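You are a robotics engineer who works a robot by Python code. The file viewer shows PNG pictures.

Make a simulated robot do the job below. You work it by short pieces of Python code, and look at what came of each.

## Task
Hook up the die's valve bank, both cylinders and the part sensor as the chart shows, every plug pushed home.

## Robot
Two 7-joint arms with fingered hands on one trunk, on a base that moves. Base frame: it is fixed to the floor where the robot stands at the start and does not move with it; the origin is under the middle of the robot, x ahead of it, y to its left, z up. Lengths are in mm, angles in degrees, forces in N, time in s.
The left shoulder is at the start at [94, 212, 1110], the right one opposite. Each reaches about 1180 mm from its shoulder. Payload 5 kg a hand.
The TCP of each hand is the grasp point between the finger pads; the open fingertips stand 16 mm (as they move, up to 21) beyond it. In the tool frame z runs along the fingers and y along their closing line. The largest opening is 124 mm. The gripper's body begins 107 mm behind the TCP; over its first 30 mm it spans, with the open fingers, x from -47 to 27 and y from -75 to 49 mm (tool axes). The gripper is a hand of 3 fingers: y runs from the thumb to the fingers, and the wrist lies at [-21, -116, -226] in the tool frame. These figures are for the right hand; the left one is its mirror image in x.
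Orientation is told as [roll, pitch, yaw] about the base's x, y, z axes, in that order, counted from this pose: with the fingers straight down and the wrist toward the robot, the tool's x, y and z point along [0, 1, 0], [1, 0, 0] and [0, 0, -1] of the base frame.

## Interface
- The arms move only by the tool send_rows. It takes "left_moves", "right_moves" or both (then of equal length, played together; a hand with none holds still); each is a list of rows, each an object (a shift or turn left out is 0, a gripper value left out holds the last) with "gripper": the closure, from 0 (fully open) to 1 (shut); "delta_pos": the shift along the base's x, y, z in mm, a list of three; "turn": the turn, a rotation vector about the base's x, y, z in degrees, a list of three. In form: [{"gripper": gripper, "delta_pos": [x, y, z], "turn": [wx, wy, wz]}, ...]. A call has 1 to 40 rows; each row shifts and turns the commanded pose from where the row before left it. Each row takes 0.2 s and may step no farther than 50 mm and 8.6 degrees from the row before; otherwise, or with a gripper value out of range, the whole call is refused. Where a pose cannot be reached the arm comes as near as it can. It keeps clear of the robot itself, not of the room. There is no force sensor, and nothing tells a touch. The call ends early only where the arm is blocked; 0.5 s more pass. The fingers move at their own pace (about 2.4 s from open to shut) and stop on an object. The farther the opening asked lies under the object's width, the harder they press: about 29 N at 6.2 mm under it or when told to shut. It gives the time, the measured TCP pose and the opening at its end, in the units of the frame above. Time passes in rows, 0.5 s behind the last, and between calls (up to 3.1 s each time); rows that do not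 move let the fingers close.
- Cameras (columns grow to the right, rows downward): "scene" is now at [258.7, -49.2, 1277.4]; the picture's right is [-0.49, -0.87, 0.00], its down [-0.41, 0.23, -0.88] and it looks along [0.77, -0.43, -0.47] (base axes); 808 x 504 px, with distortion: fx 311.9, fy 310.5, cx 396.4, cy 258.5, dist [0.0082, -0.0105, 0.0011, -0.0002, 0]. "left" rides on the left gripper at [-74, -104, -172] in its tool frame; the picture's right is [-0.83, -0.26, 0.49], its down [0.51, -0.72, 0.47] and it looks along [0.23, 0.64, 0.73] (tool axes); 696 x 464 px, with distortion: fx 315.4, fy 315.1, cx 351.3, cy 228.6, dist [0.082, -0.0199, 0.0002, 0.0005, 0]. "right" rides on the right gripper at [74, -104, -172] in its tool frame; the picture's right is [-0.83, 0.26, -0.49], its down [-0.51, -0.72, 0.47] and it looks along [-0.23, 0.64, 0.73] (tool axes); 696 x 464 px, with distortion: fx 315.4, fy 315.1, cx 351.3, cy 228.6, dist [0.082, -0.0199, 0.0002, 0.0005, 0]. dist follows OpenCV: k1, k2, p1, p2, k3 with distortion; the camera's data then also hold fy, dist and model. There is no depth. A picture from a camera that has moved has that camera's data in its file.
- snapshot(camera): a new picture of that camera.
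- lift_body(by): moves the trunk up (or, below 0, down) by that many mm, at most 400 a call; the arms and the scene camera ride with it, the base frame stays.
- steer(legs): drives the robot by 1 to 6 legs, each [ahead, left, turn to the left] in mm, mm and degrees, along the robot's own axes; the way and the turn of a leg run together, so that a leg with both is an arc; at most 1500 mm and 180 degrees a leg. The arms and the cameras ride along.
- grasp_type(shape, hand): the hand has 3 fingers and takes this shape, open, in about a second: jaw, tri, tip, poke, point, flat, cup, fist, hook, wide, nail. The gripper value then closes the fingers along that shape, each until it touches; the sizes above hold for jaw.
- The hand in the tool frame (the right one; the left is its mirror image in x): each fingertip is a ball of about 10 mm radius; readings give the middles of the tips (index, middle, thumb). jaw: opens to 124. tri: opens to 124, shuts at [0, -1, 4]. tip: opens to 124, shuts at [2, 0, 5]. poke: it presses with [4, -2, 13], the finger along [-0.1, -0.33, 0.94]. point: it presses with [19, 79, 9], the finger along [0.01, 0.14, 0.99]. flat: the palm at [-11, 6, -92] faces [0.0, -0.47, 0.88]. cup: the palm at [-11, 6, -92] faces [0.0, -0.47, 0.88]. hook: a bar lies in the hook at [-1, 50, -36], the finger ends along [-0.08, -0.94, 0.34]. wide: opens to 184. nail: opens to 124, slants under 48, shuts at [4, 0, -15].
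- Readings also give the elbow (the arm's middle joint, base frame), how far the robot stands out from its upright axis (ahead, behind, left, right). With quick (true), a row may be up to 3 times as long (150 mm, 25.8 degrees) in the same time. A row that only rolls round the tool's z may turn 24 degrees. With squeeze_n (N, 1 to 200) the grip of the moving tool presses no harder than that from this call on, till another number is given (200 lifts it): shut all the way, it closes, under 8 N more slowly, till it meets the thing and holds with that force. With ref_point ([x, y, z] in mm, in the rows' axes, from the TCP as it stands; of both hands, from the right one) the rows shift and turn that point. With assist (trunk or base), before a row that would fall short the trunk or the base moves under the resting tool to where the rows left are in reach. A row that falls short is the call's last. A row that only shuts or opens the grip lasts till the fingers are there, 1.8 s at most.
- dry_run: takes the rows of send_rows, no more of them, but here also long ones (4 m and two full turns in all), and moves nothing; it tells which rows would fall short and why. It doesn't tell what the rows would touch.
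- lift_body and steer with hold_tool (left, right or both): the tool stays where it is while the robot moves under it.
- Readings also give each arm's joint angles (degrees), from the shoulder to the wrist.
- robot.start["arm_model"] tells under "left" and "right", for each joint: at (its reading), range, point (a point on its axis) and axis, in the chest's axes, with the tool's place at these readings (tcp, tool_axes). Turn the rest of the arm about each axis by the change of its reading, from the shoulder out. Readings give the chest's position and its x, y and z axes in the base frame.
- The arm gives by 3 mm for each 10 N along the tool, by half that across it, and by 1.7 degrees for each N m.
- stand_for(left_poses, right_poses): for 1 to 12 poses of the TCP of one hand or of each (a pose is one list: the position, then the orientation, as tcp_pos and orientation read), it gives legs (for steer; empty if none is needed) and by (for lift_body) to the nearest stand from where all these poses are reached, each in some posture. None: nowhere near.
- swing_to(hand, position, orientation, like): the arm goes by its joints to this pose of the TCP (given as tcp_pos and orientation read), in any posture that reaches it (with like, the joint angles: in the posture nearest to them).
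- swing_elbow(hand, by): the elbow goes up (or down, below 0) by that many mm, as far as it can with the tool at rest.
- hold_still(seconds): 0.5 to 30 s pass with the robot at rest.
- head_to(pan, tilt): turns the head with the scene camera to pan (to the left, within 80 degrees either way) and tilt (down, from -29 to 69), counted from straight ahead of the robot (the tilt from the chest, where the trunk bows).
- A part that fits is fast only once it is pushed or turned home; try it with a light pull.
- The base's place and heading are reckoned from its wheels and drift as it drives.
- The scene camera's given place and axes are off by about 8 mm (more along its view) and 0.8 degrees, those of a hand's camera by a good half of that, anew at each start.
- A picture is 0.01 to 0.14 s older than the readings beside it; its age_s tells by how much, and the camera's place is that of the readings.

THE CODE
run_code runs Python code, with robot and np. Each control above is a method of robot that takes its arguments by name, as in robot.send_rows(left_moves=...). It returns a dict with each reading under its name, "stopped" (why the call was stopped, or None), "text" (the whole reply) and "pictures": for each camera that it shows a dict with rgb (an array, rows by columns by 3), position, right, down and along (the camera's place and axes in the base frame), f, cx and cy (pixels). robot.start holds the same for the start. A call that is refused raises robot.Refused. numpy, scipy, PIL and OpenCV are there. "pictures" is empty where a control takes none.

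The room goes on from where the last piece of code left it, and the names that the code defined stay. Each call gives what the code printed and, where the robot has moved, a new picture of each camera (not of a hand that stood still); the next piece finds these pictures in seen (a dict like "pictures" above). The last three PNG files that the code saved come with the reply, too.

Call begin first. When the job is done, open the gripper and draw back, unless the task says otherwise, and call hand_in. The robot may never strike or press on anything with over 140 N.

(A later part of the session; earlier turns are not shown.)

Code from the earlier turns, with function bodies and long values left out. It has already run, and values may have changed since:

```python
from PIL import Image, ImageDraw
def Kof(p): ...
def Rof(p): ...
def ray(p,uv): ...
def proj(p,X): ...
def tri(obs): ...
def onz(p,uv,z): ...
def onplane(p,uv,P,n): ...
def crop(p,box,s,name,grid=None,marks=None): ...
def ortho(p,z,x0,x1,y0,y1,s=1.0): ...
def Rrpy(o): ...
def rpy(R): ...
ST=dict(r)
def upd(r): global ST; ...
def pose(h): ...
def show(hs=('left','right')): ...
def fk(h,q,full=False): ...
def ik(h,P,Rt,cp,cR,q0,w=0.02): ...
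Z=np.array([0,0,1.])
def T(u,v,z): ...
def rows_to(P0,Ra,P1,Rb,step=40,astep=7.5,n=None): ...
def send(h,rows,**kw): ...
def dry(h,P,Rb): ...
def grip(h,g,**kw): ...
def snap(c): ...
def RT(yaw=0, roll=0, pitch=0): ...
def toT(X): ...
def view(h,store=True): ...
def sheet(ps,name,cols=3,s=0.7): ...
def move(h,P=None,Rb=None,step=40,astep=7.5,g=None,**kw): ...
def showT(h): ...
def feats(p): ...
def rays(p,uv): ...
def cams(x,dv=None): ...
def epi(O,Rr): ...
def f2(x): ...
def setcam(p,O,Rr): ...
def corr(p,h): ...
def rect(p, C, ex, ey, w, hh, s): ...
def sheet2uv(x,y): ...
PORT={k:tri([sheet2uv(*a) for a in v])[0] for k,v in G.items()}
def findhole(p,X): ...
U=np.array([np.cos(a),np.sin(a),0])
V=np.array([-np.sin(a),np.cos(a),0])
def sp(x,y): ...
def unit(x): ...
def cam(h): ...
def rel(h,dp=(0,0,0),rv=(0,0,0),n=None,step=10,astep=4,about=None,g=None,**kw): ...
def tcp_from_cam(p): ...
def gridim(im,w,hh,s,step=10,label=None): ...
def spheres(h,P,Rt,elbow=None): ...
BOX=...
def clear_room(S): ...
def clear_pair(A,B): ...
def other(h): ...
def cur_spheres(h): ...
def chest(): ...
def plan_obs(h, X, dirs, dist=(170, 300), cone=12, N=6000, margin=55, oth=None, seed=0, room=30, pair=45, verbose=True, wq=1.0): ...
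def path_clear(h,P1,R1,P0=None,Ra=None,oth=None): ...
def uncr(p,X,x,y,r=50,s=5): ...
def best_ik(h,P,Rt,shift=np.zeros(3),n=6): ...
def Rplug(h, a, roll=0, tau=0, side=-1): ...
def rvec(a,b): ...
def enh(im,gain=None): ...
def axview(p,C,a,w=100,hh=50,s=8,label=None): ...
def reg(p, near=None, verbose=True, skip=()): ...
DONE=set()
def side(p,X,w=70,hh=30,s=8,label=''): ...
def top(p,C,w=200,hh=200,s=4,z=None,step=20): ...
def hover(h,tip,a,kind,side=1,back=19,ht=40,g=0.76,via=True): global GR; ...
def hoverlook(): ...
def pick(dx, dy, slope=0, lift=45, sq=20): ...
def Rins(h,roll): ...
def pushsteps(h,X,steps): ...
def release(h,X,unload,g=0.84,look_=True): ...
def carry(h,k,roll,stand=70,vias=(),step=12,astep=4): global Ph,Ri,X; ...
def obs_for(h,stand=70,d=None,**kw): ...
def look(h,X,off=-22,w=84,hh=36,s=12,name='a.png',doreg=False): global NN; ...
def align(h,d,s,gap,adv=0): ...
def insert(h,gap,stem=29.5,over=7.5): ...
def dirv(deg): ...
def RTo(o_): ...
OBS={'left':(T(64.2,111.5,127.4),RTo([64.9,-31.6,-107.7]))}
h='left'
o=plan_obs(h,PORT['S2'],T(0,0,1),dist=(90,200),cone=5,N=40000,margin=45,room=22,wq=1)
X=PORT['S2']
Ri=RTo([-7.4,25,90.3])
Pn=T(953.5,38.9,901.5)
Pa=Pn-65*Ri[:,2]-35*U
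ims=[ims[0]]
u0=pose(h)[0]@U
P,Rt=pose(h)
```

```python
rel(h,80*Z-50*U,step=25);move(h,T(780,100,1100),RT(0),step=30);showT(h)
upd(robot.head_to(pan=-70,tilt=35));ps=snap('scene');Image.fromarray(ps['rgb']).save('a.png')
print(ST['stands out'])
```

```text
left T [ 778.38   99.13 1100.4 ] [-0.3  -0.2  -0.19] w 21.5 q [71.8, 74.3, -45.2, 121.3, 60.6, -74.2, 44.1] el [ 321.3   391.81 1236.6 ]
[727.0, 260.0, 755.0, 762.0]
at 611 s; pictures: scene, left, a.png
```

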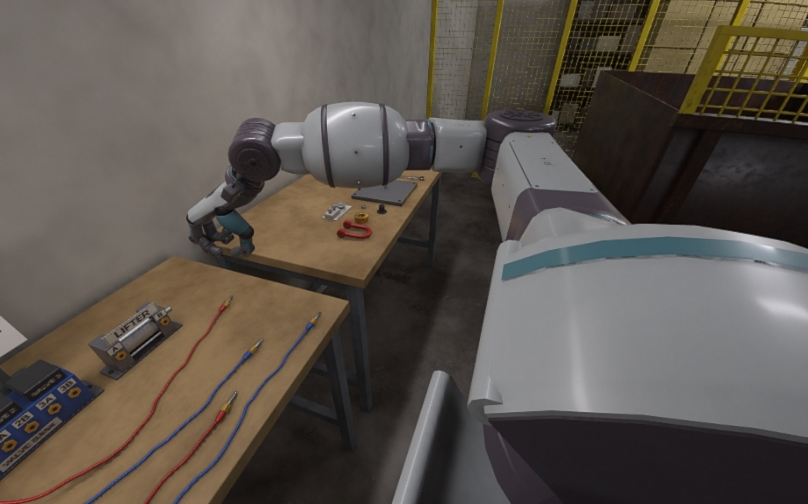

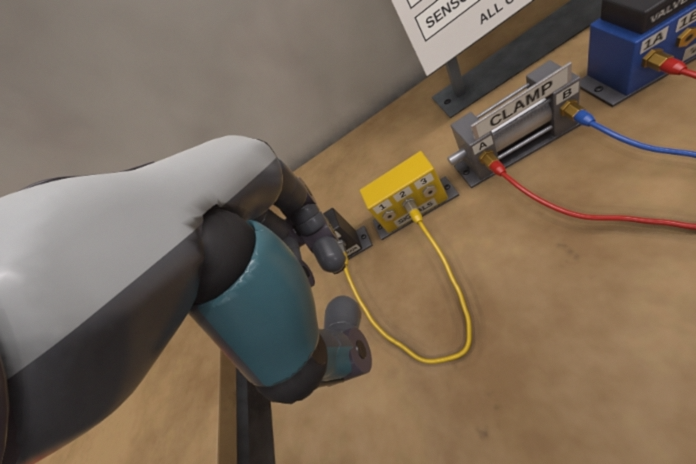

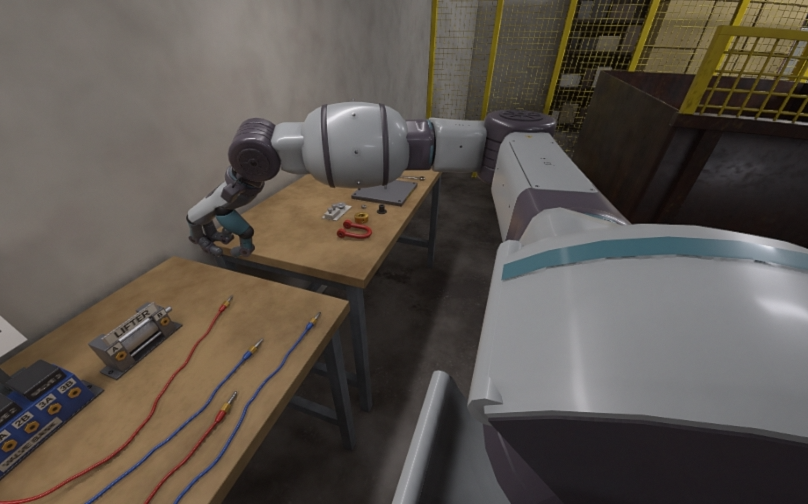

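```python
for uv in [(577,158),(600,200),(640,222)]:print(uv,toT(onz(ps,uv,0)))
for uv in [(605,72),(680,112),(805,122)]:
    o_,d_=ray(ps,uv);print(uv,toT(o_).round(),toT(d_),[toT(onz(ps,uv,z)).round() for z in (1000,1200)])
```

```text
(577, 158) [ -758.34 -5869.99     0.  ]
(600, 200) [ -826.04 -4238.85     0.  ]
(640, 222) [-1113.78 -3782.62     0.  ]
(605, 72) [ 261. -363. 1484.] [-0.18 -0.98 -0.06] [array([-1236., -8464.,  1000.]), array([ -618., -5120.,  1200.])]
(680, 112) [ 261. -363. 1484.] [-0.35 -0.93 -0.13] [array([-1054., -3884.,  1000.]), array([ -511., -2430.,  1200.])]
(805, 122) [ 261. -363. 1484.] [-0.52 -0.84 -0.12] [array([-1943., -3910.,  1000.]), array([-1033., -2446.,  1200.])]
at 611 s; pictures: none, as the robot has not moved
```

```python
upd(robot.head_to(pan=0,tilt=42))
upd(robot.steer(legs=[[0,-340,0]]));show()
move('left',T(880,-380,1010),RT(0,0,-25),step=30);showT('left')
move('right',T(880,-760,1010),RT(0,0,-25),step=30);showT('right')
pl=cam('left');pr=cam('right')
def portsheet(ps,name='a.png'):
    sheet([gridim(enh(rect(q,T(977.2,-480,909.5),-V,-Z,460,50,3.3)),460,50,3.3,step=20) for q in ps],name,cols=1,s=1)
portsheet([pl,pr])
```

```text
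left [710.9, -391.1, 1099.9] [-0.3, -0.3, -11.7] w 21.5 [[-4.7, 20.8, -14.6], [13.6, -4.1, -57.1], [-2.9, -20.7, -16.1]] q [71.8, 74.3, -45.1, 121.2, 60.6, -74.1, 44.2] el [321.2, -11.3, 1239.4]
right [538.8, -1224.0, 1100.0] [0.1, 0.0, -2.1] w 21.4 [[4.9, 19.7, -13.6], [-12.1, -4.0, -57.3], [3.3, -21.0, -17.1]] q [121.7, 83.8, -101.3, 111.1, 79.1, -55.0, 20.9] el [-13.0, -1314.9, 1325.4]
base [0.5, -621.5, -12.3] chest [28.9, -629.4, 1318.0] [-499.0, 65.0] t 616.6
left T [ 880.83 -379.95 1008.7 ] [  0.   -24.8   -0.19] w 21.6 q [61.7, 55.3, -51.1, 119.4, 14.3, -63.7, 62.3] el [ 394.75  -23.2  1109.9 ]
right T [ 879.81 -760.45 1011.2 ] [ -0.3  -24.8   -0.09] w 21.4 q [102.1, 50.5, -99.8, 119.0, 13.8, -67.0, 90.6] el [  497.29 -1173.31  1261.6 ]
at 621 s; pictures: scene, right, left, a.png
```

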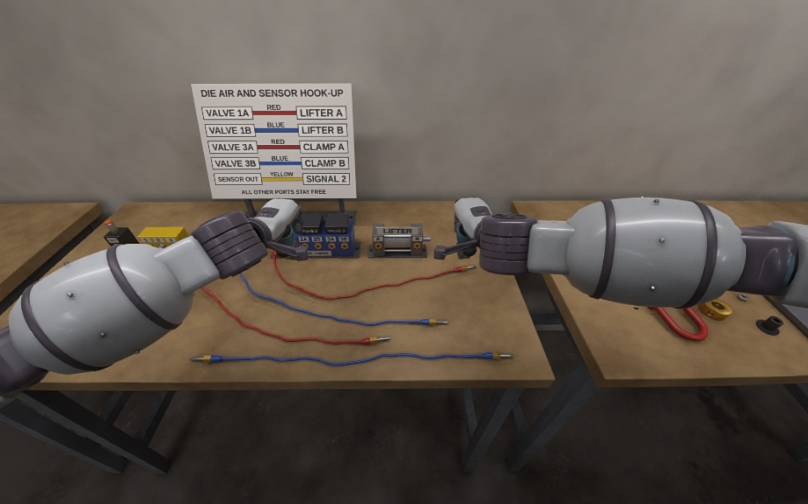

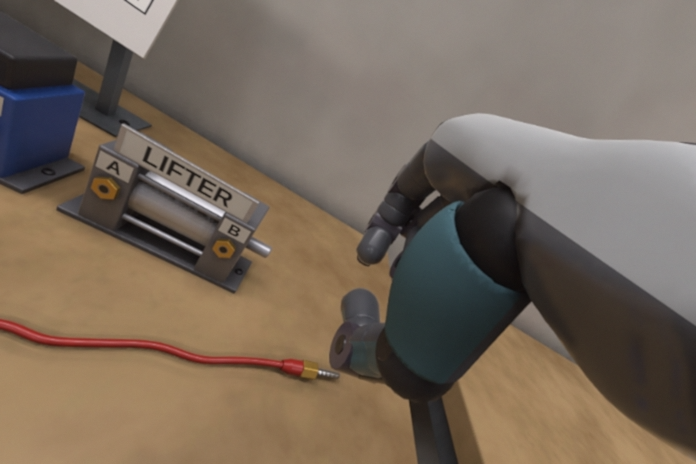

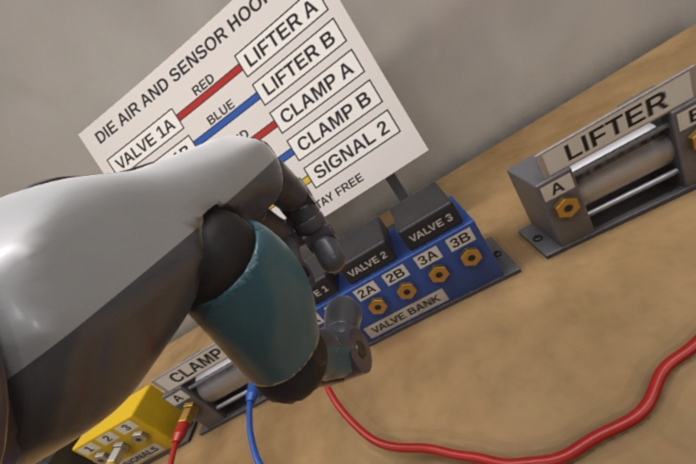

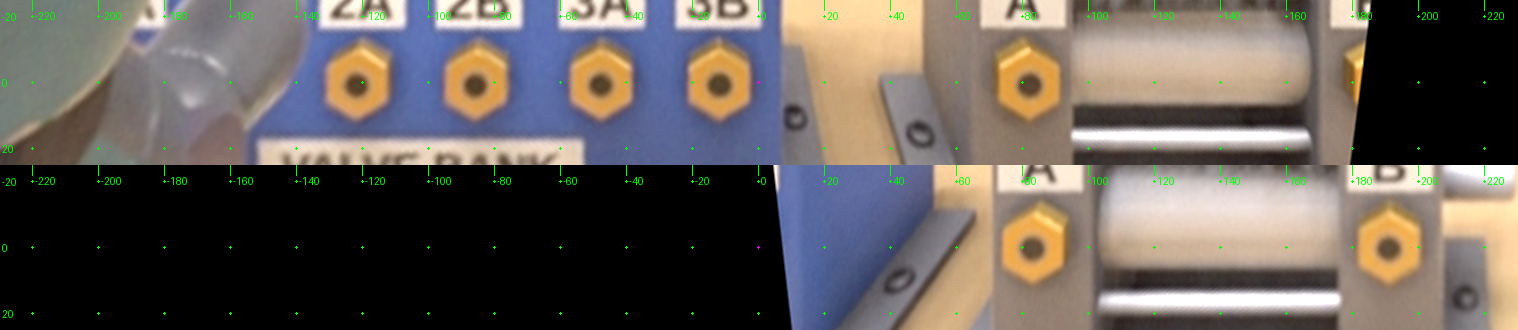

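```python
for k in PORT:PORT[k]=PORT[k]-1.2*V
Image.fromarray(top(pr,T(925,-790,867.4),w=200,hh=120,s=5)).save('b.png')
t_=onz(pr,(339,377),867.4);b_=onz(pr,(283,365.5),867.4);print(toT(t_),toT(b_))
move('right',T(800,-1100,1130),RT(10),step=35);showT('right')
h='left'
move(h,T(860,-650,1020),Rplug(h,t_-b_,side=1),step=30,astep=6)
p=hover(h,t_,t_-b_,'h',back=20)
```

```text
[ 936.52 -834.97  867.4 ] [ 921.32 -773.58  867.4 ]
right T [  800.67 -1099.62  1129.4 ] [ 0.4  -0.2  10.11] w 21.4 q [123.6, 81.3, -99.7, 106.2, 83.3, -56.9, 16.8] el [  272.3  -1291.12  1329.9 ]
every row is in reach (34, 165)
left T [ 922.57 -787.7   894.9 ] [ 0.    0.   14.01] w 29.6 q [75.7, 2.1, -64.7, 76.2, 14.6, -91.2, 73.0] el [ 581.04 -417.98 1058.2 ]
tcp [ 923.78 -787.57  894.62] plan [ 924.57 -786.73  895.  ]
at 630 s; pictures: scene, right, left, b.png, a.png
```

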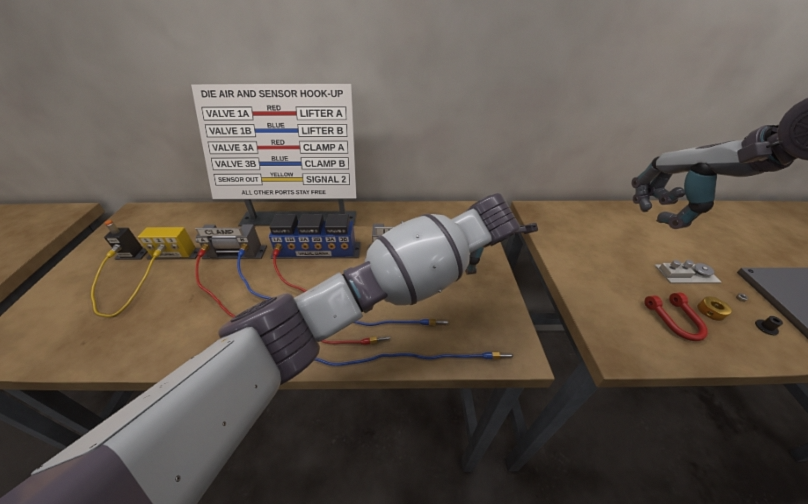

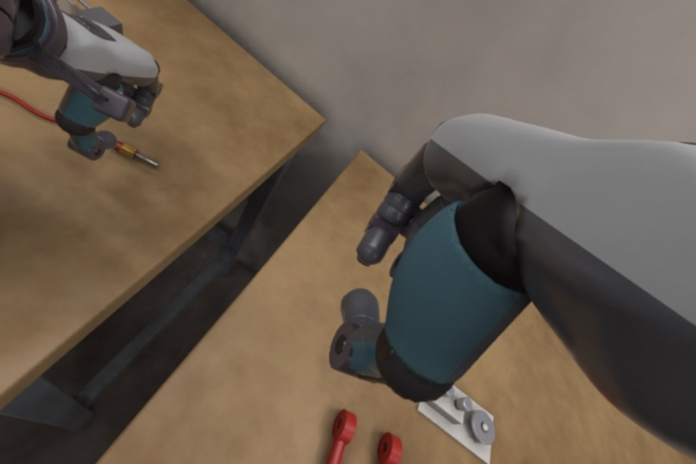

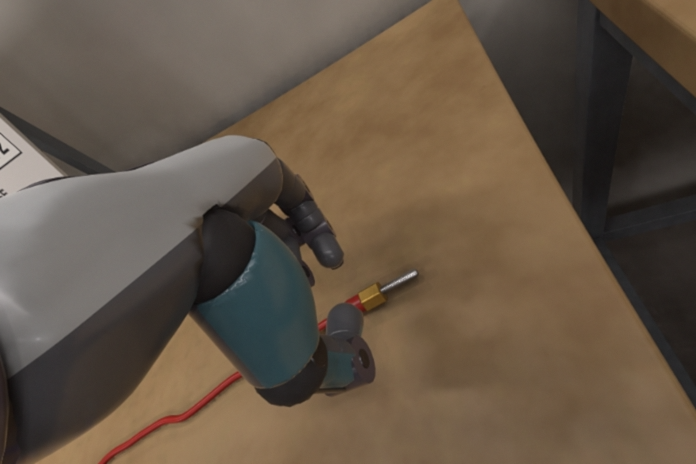

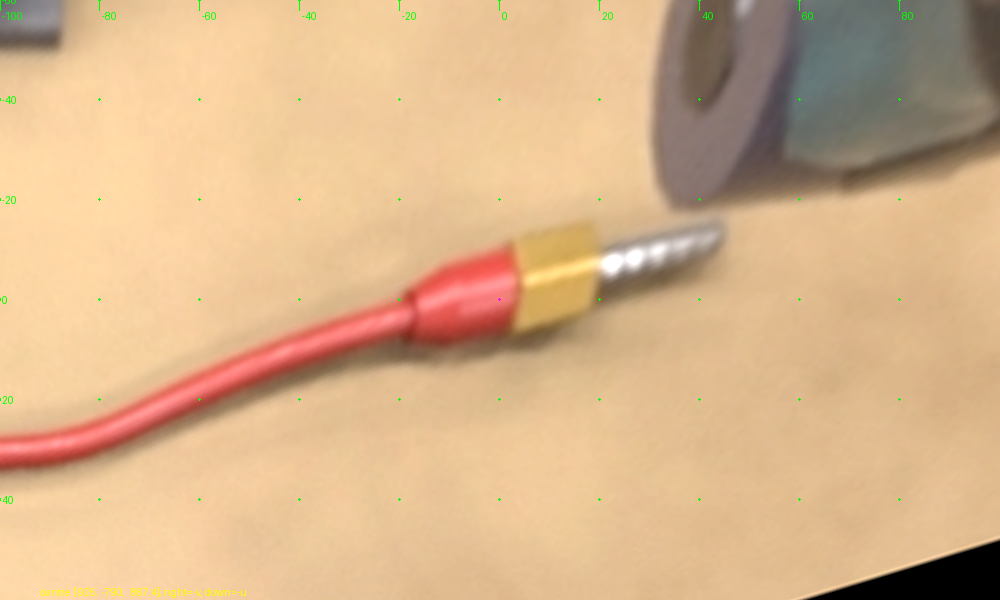

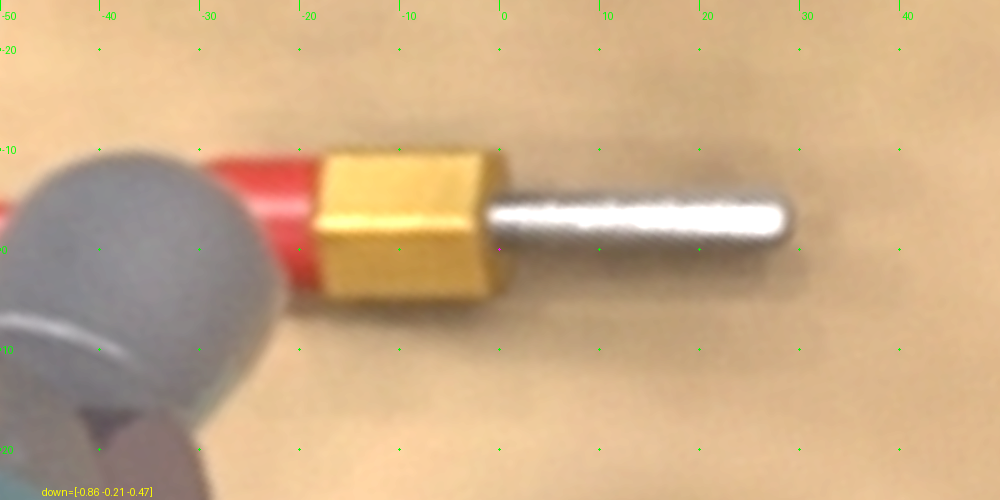

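```python
GR['back']=19.5
pick(-0.7,-2.6,slope=-0.008,lift=58)
if ST['left_gripper_width']>3:
    ok=carry(h,'LA',-25,vias=[(T(890,-730,914),Rplug(h,dirv(-50),side=1,roll=-8)),(T(875,-640,912),Rplug(h,dirv(-20),side=1,roll=-18,tau=5))])
    print(ST['left_fingertips'])
OBS['right']=(T(64.2,-111.5,127.4),RTo([-64.9,-31.6,107.7]))
o=(X+OBS['right'][0],OBS['right'][1])
pc=path_clear('right',o[0]-60*V+30*Z-40*U,o[1]);print(pc,dry('right',*o).split('\n')[0])
```

```text
left T [ 927.44 -786.59  855.7 ] [ 0.   -0.1  14.41] w 29.9 q [73.6, 1.6, -65.2, 73.3, 12.7, -87.8, 73.7] el [ 572.54 -423.3  1039.9 ]
widths [12.4, 11.5, 7.4, 6.1, 5.1, 4.8]
left T [ 927.03 -786.07  911.4 ] [ 0.   -0.1  14.41] w 4.8 q [76.4, 2.0, -63.5, 76.8, 14.8, -92.7, 72.4] el [ 582.56 -414.92 1060.  ]
every row is in reach
left T [ 885.54 -563.36  902.  ] [-7.5  25.   90.41] w 4.7 q [72.5, 22.2, -55.4, 90.3, 41.5, -111.1, 143.2] el [ 551.93 -250.51 1055.  ]
[[-6.0, 12.0, -13.4], [13.3, -2.7, -70.1], [-2.6, -15.7, -15.7]]
(71, 96) every row is in reach
at 646 s; pictures: scene, left, a.png
```

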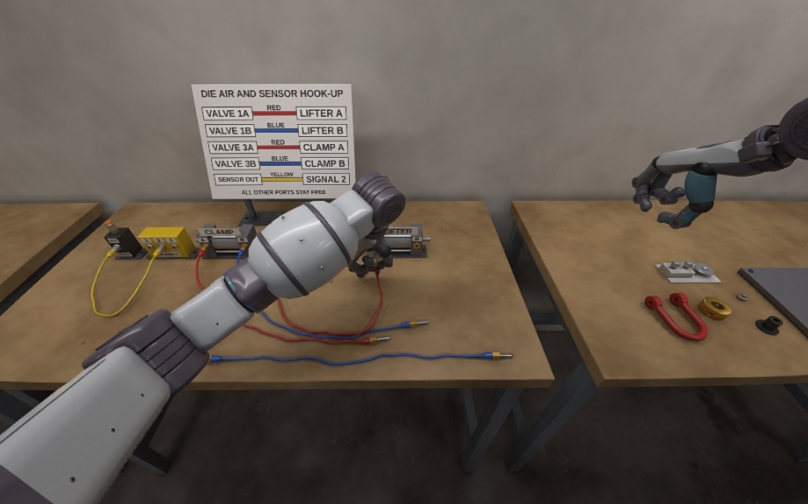

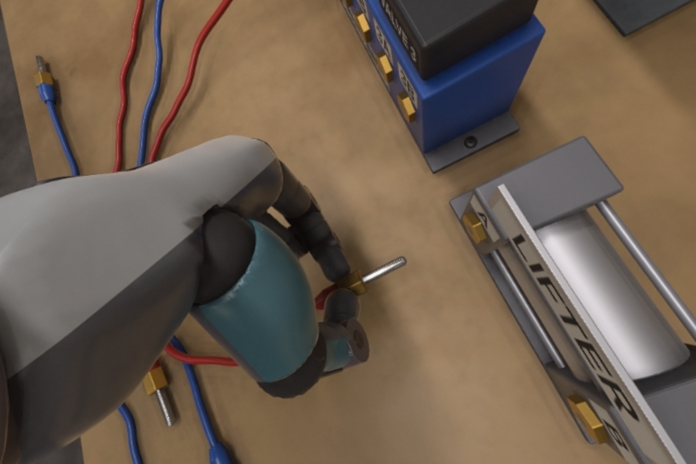

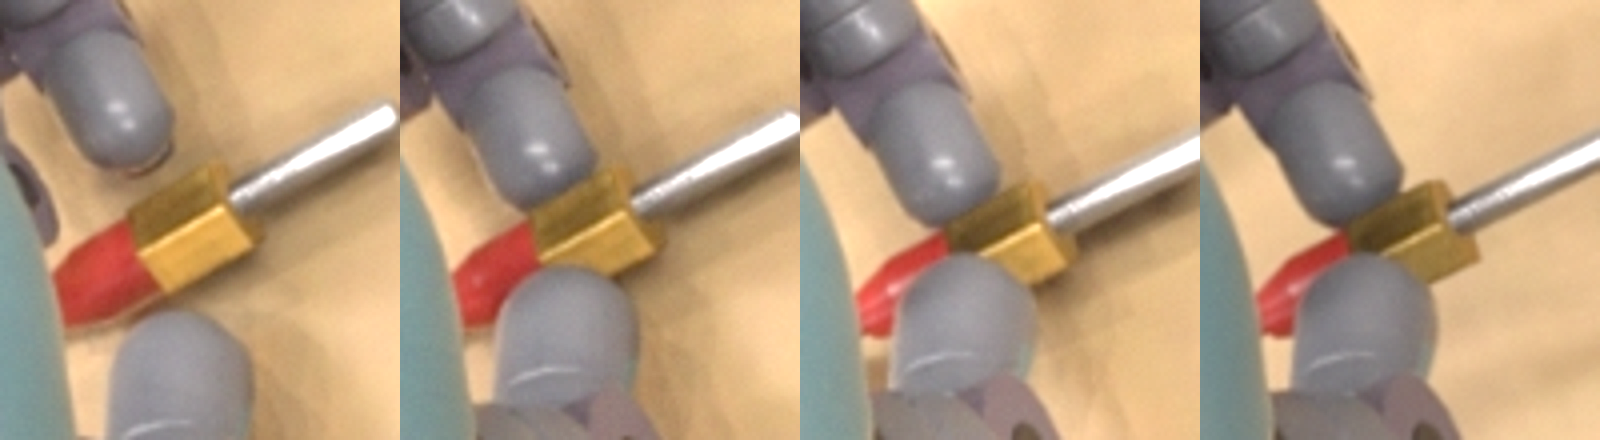

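```python
upd(robot.swing_elbow(hand='left',by=80));grip('right',0.95)
move('right',o[0]-60*V+30*Z-40*U,o[1],step=30);move('right',*o,step=15);showT('right')
rel(h,32*U,step=8);showT(h)
pl,pr=look(h,X,off=-22)
```

```text
right T [1041.54 -674.63 1037.1 ] [-65.   -31.7  107.61] w 6.7 q [101.1, 39.2, -105.9, 75.4, 40.3, 33.8, -6.7] el [  557.4  -1100.21  1242.7 ]
left T [ 917.2  -563.39  901.2 ] [-7.5  25.1  90.21] w 4.4 q [86.2, 25.5, -74.0, 84.3, 56.4, -99.6, 148.8] el [ 587.31 -227.42 1143.7 ]
at 656 s; pictures: scene, right, left, a.png
```

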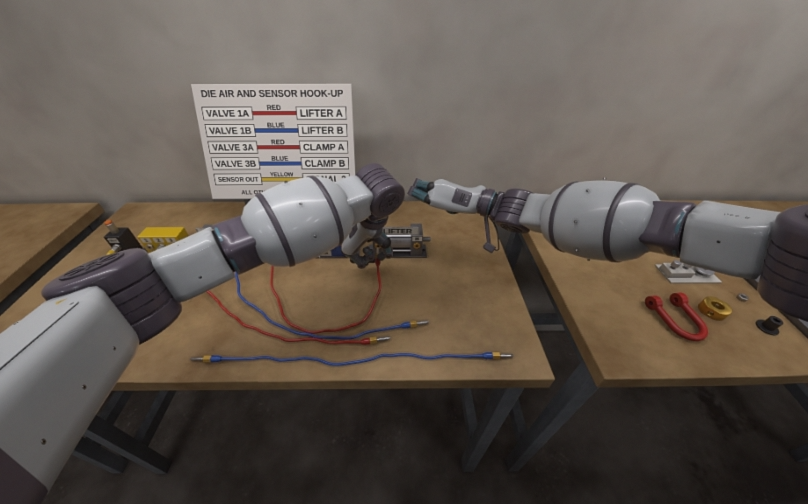

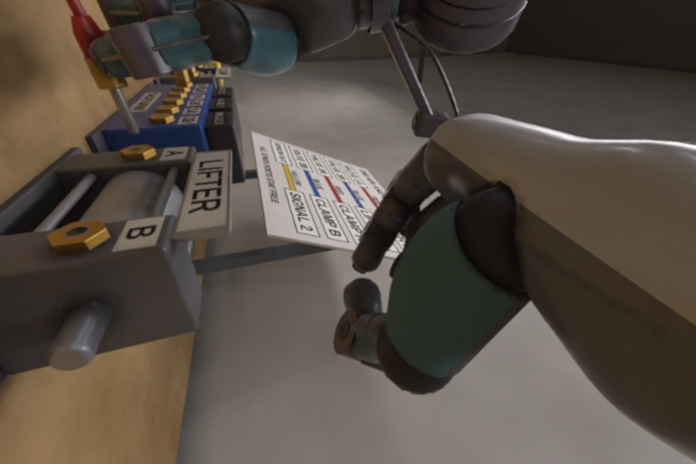

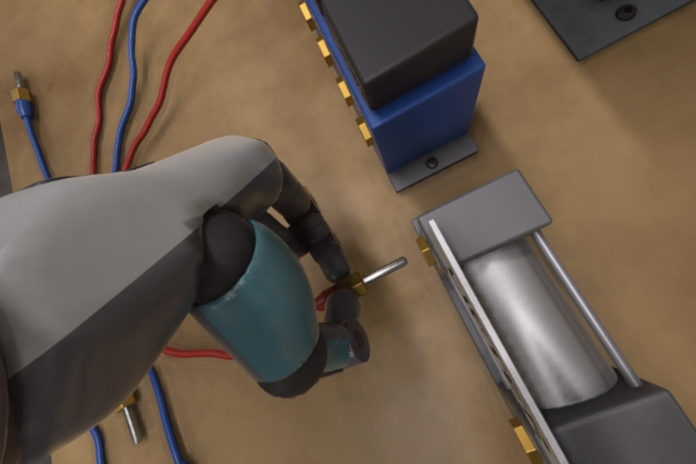

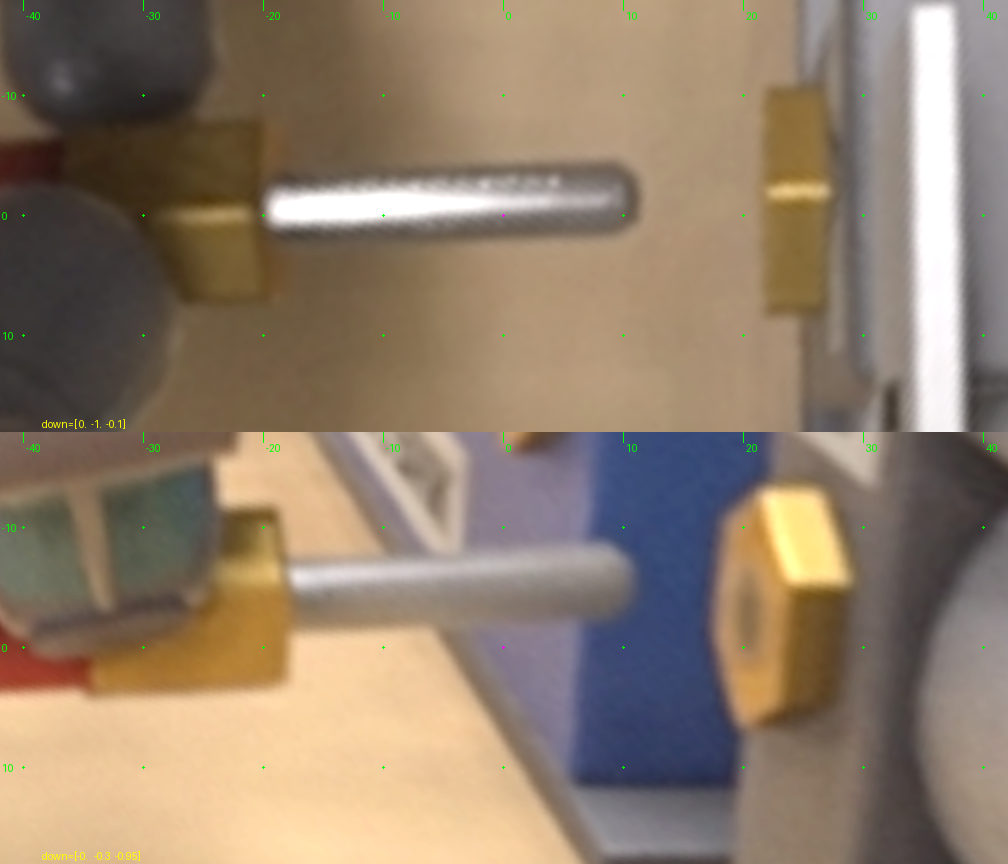

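```python
align(h,[-0.3,-2.6],[-0.027,-0.05],10.5,adv=7)
pl,pr=look(h,X,off=-20)
```

```text
offset v,z [0.03 2.72] slope deg [1.3  2.59]
left T [ 923.33 -561.92  900.3 ] [-4.6  25.   90.31] w 4.4 q [87.0, 24.4, -74.4, 80.8, 58.7, -99.8, 145.4] el [ 597.86 -235.56 1147.2 ]
at 658 s; pictures: scene, left, a.png
```

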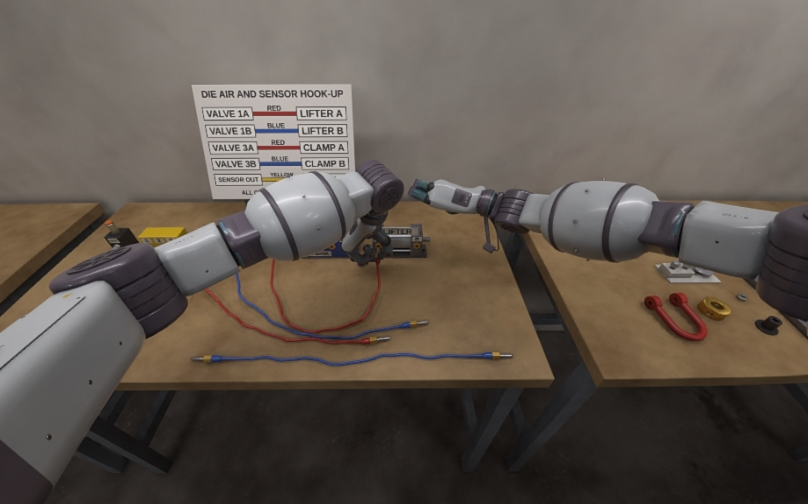

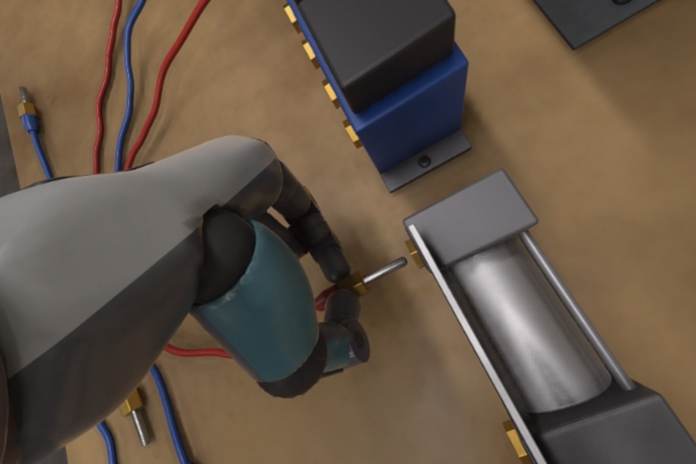

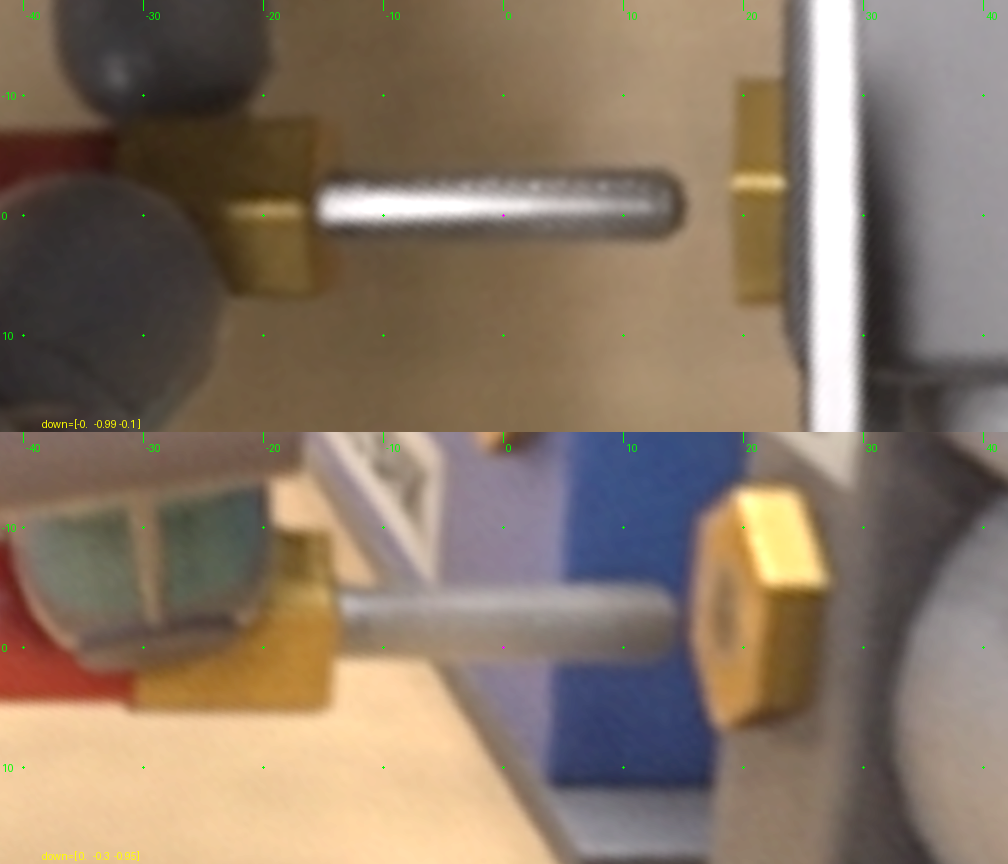

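```python
rel(h,0.9*V+0.7*Z,n=1)
insert(h,4.0)
```

```text
cmd 12.0 lag 0.4 w 4.4
cmd 24.5 lag 1.8 w 4.3
cmd 33.5 lag 4.3 w 4.3
cmd 38.0 lag 4.5 w 4.2
cmd 41.0 lag 5.3 w 4.2
at 665 s; pictures: scene, left, a.png
```

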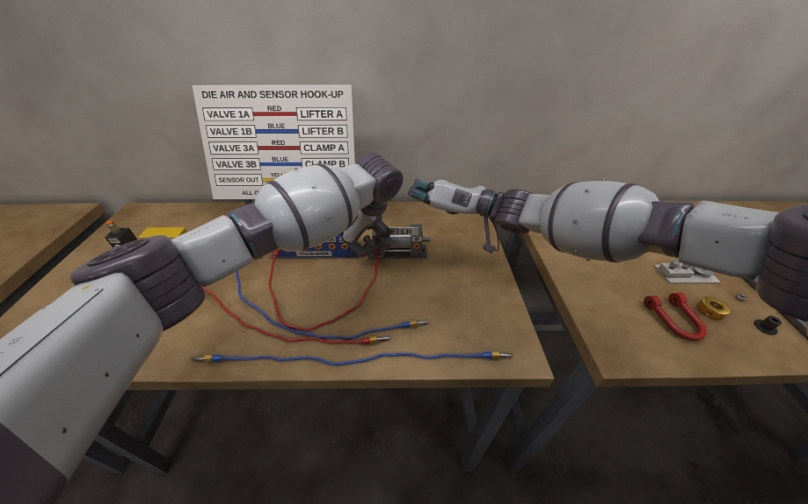

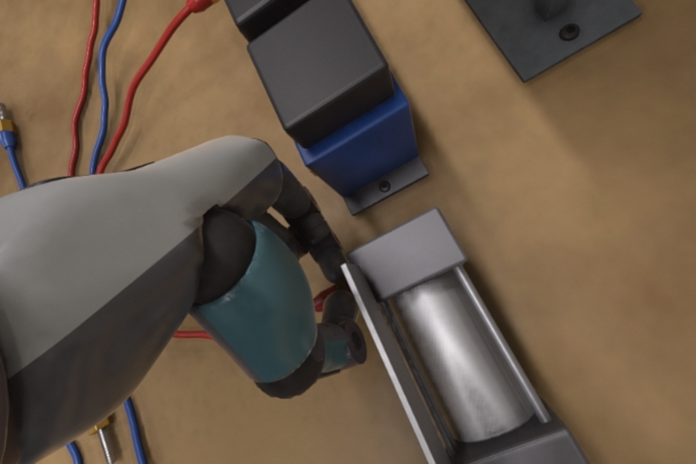

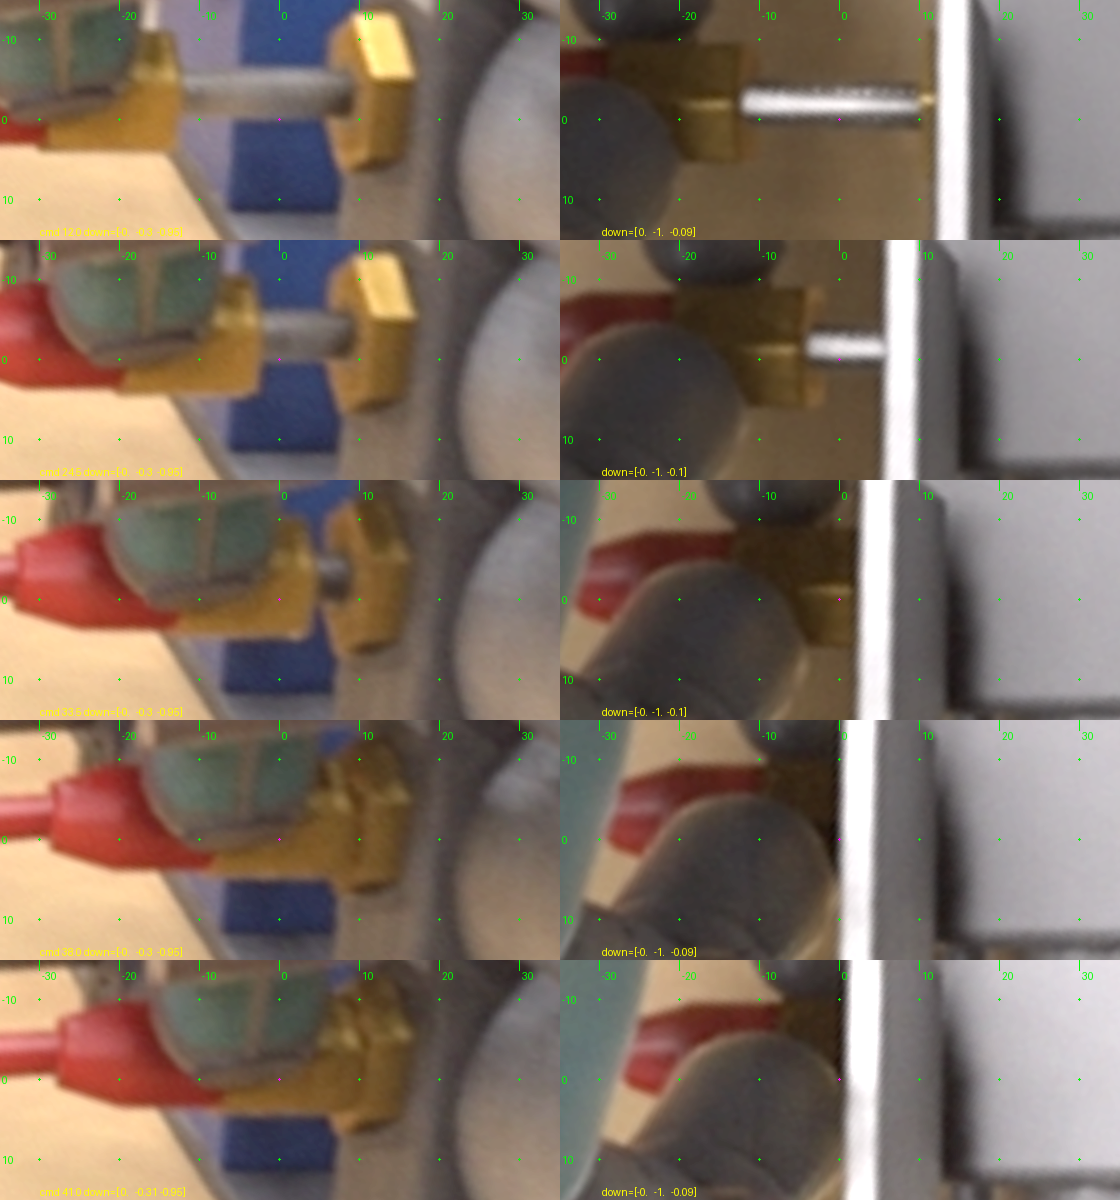

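```python
pushsteps(h,X,(0,1.5));Image.open('a.png').save('b.png')
release(h,X,7.5);DONE.add('LA');BOX.append(((900,-573,860),(977,-551,920)))
```

```text
left T [ 959.94 -561.24  902.1 ] [-4.8  25.   90.21] w 4.2 q [88.1, 21.5, -73.9, 73.0, 57.9, -98.1, 141.0] el [ 608.07 -263.38 1152.9 ]
left T [ 960.55 -561.72  901.7 ] [-4.8  25.   90.31] w 3.9 q [88.1, 21.3, -73.9, 72.7, 57.8, -98.1, 141.0] el [ 607.24 -261.3  1155.1 ]
left T [ 916.24 -533.37  958.9 ] [-4.7  25.   90.41] w 21.0 q [89.7, 28.3, -72.2, 85.9, 61.6, -103.9, 145.4] el [ 592.   -202.57 1173.  ]
at 671 s; pictures: scene, left, b.png, a.png
```

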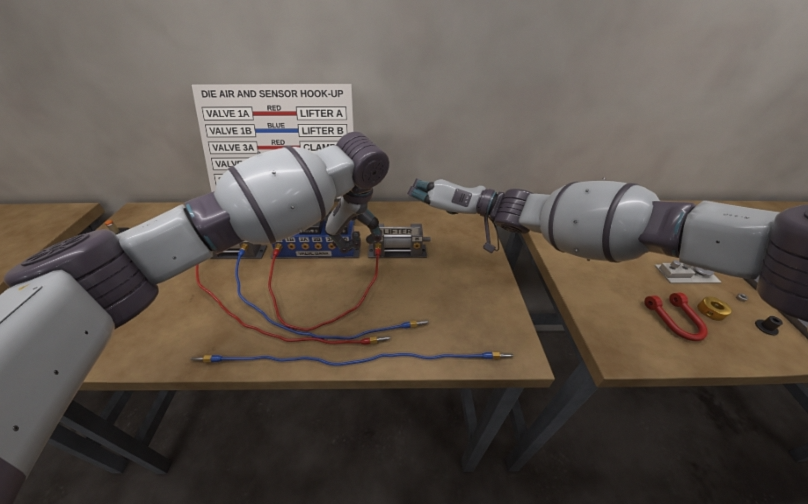

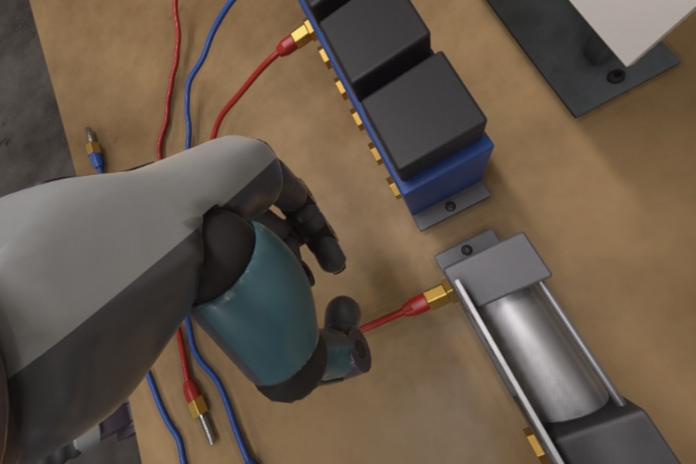

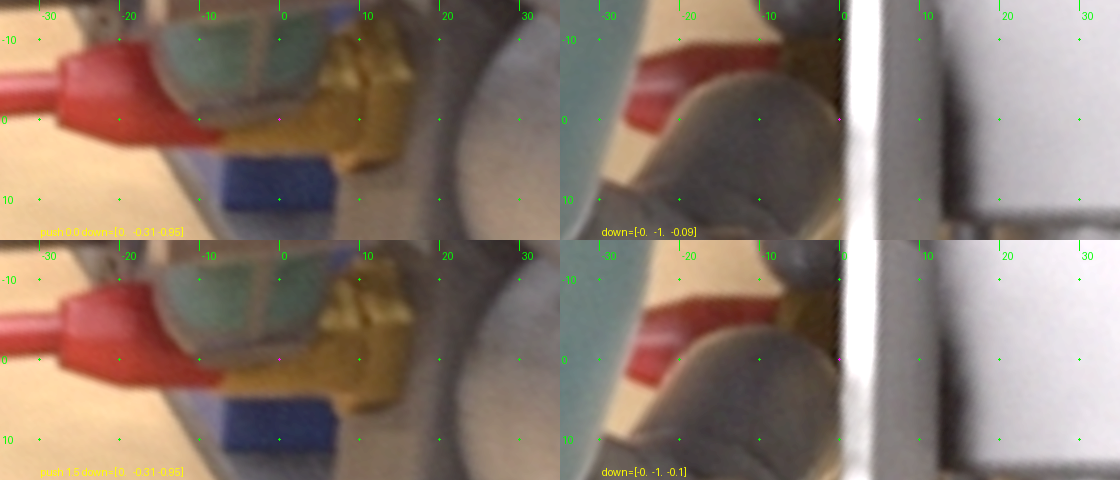

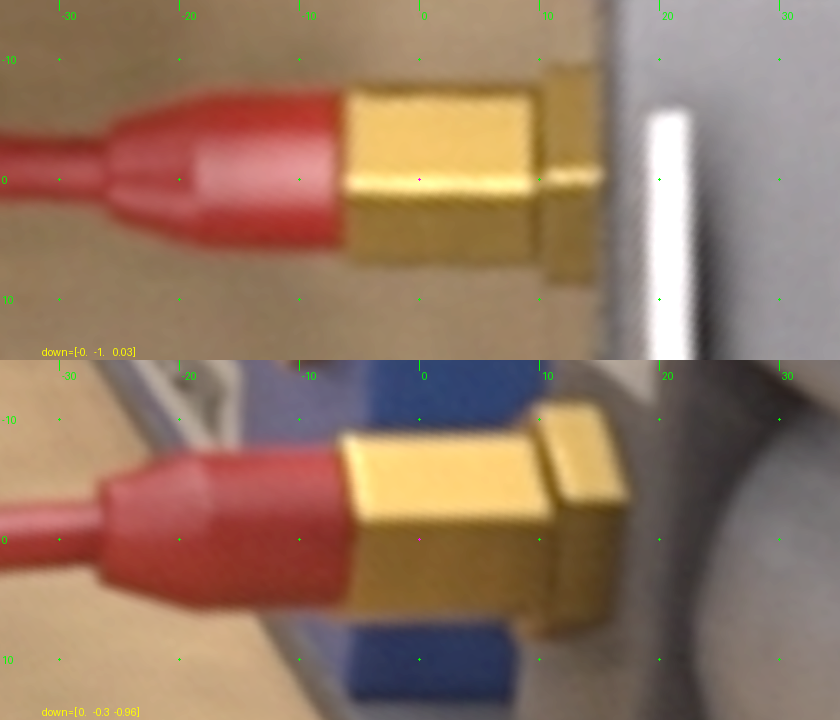

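```python
rel('right',-250*V+70*Z-100*U,step=30);showT('right')
move(h,T(790,-500,1010),RT(10),step=25,astep=6);showT(h)
p=cam(h)
Image.fromarray(top(p,T(730,-640,867.4),w=320,hh=200,s=4)).save('a.png')
```

```text
right T [ 940.97 -925.41 1108.5 ] [-64.9  -31.7  107.81] w 6.7 q [113.3, 64.0, -115.8, 85.4, 28.5, 47.2, 6.6] el [  407.45 -1240.37  1312.2 ]
left T [ 790.37 -501.65 1011.  ] [-0.3   0.3  10.21] w 21.0 q [98.7, 46.4, -87.3, 121.7, 44.1, -86.9, 87.2] el [ 530.82  -78.24 1247.8 ]
at 677 s; pictures: scene, right, left, a.png
```

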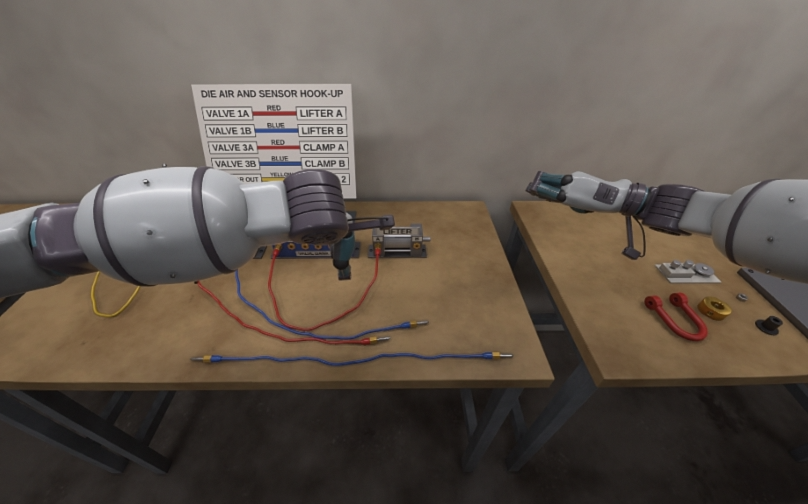

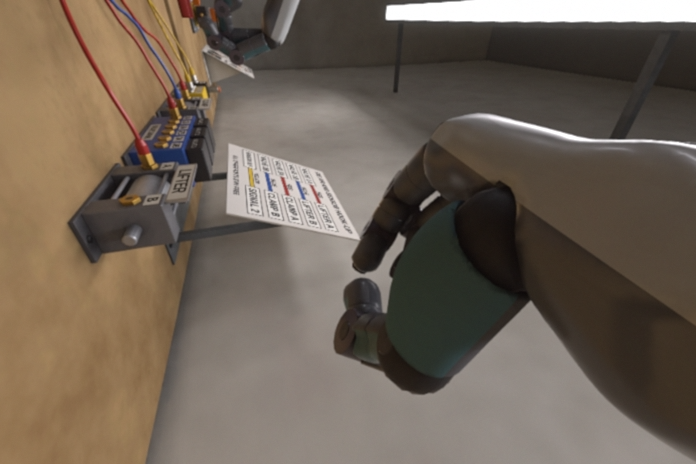

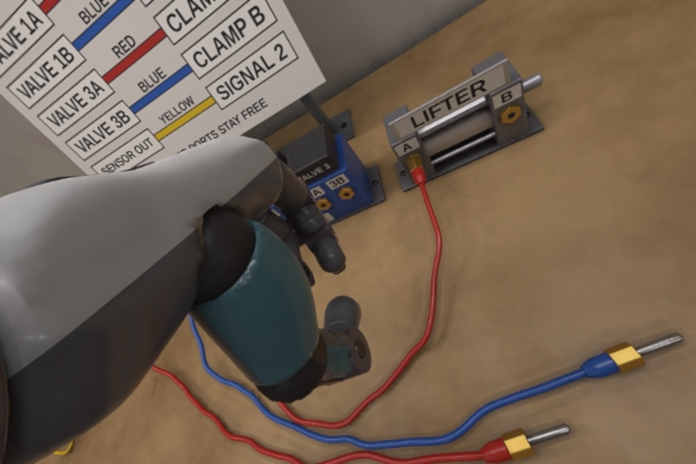

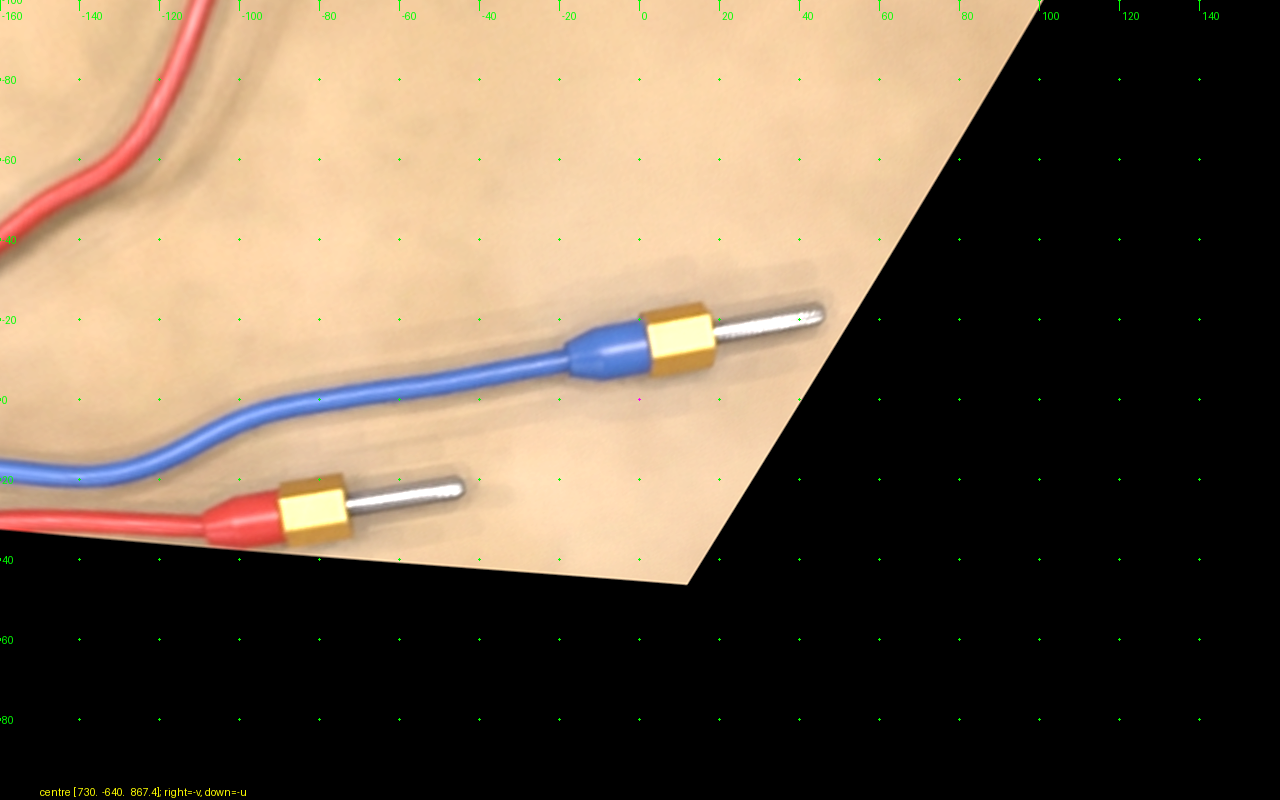

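```python
p=hover(h,T(751.3,-686.3,0),T(11.3,-64.3,0),'h',back=19.5)
```

```text
every row is in reach (57, 248)
left T [ 743.24 -637.93  893.6 ] [0.2  0.2  9.81] w 29.9 q [90.8, 29.5, -94.3, 116.7, 32.9, -92.0, 99.9] el [ 587.77 -195.37 1169.1 ]
tcp [ 745.56 -637.5   895.04] plan [ 742.78 -637.84  895.  ]
at 680 s; pictures: scene, left, a.png
```

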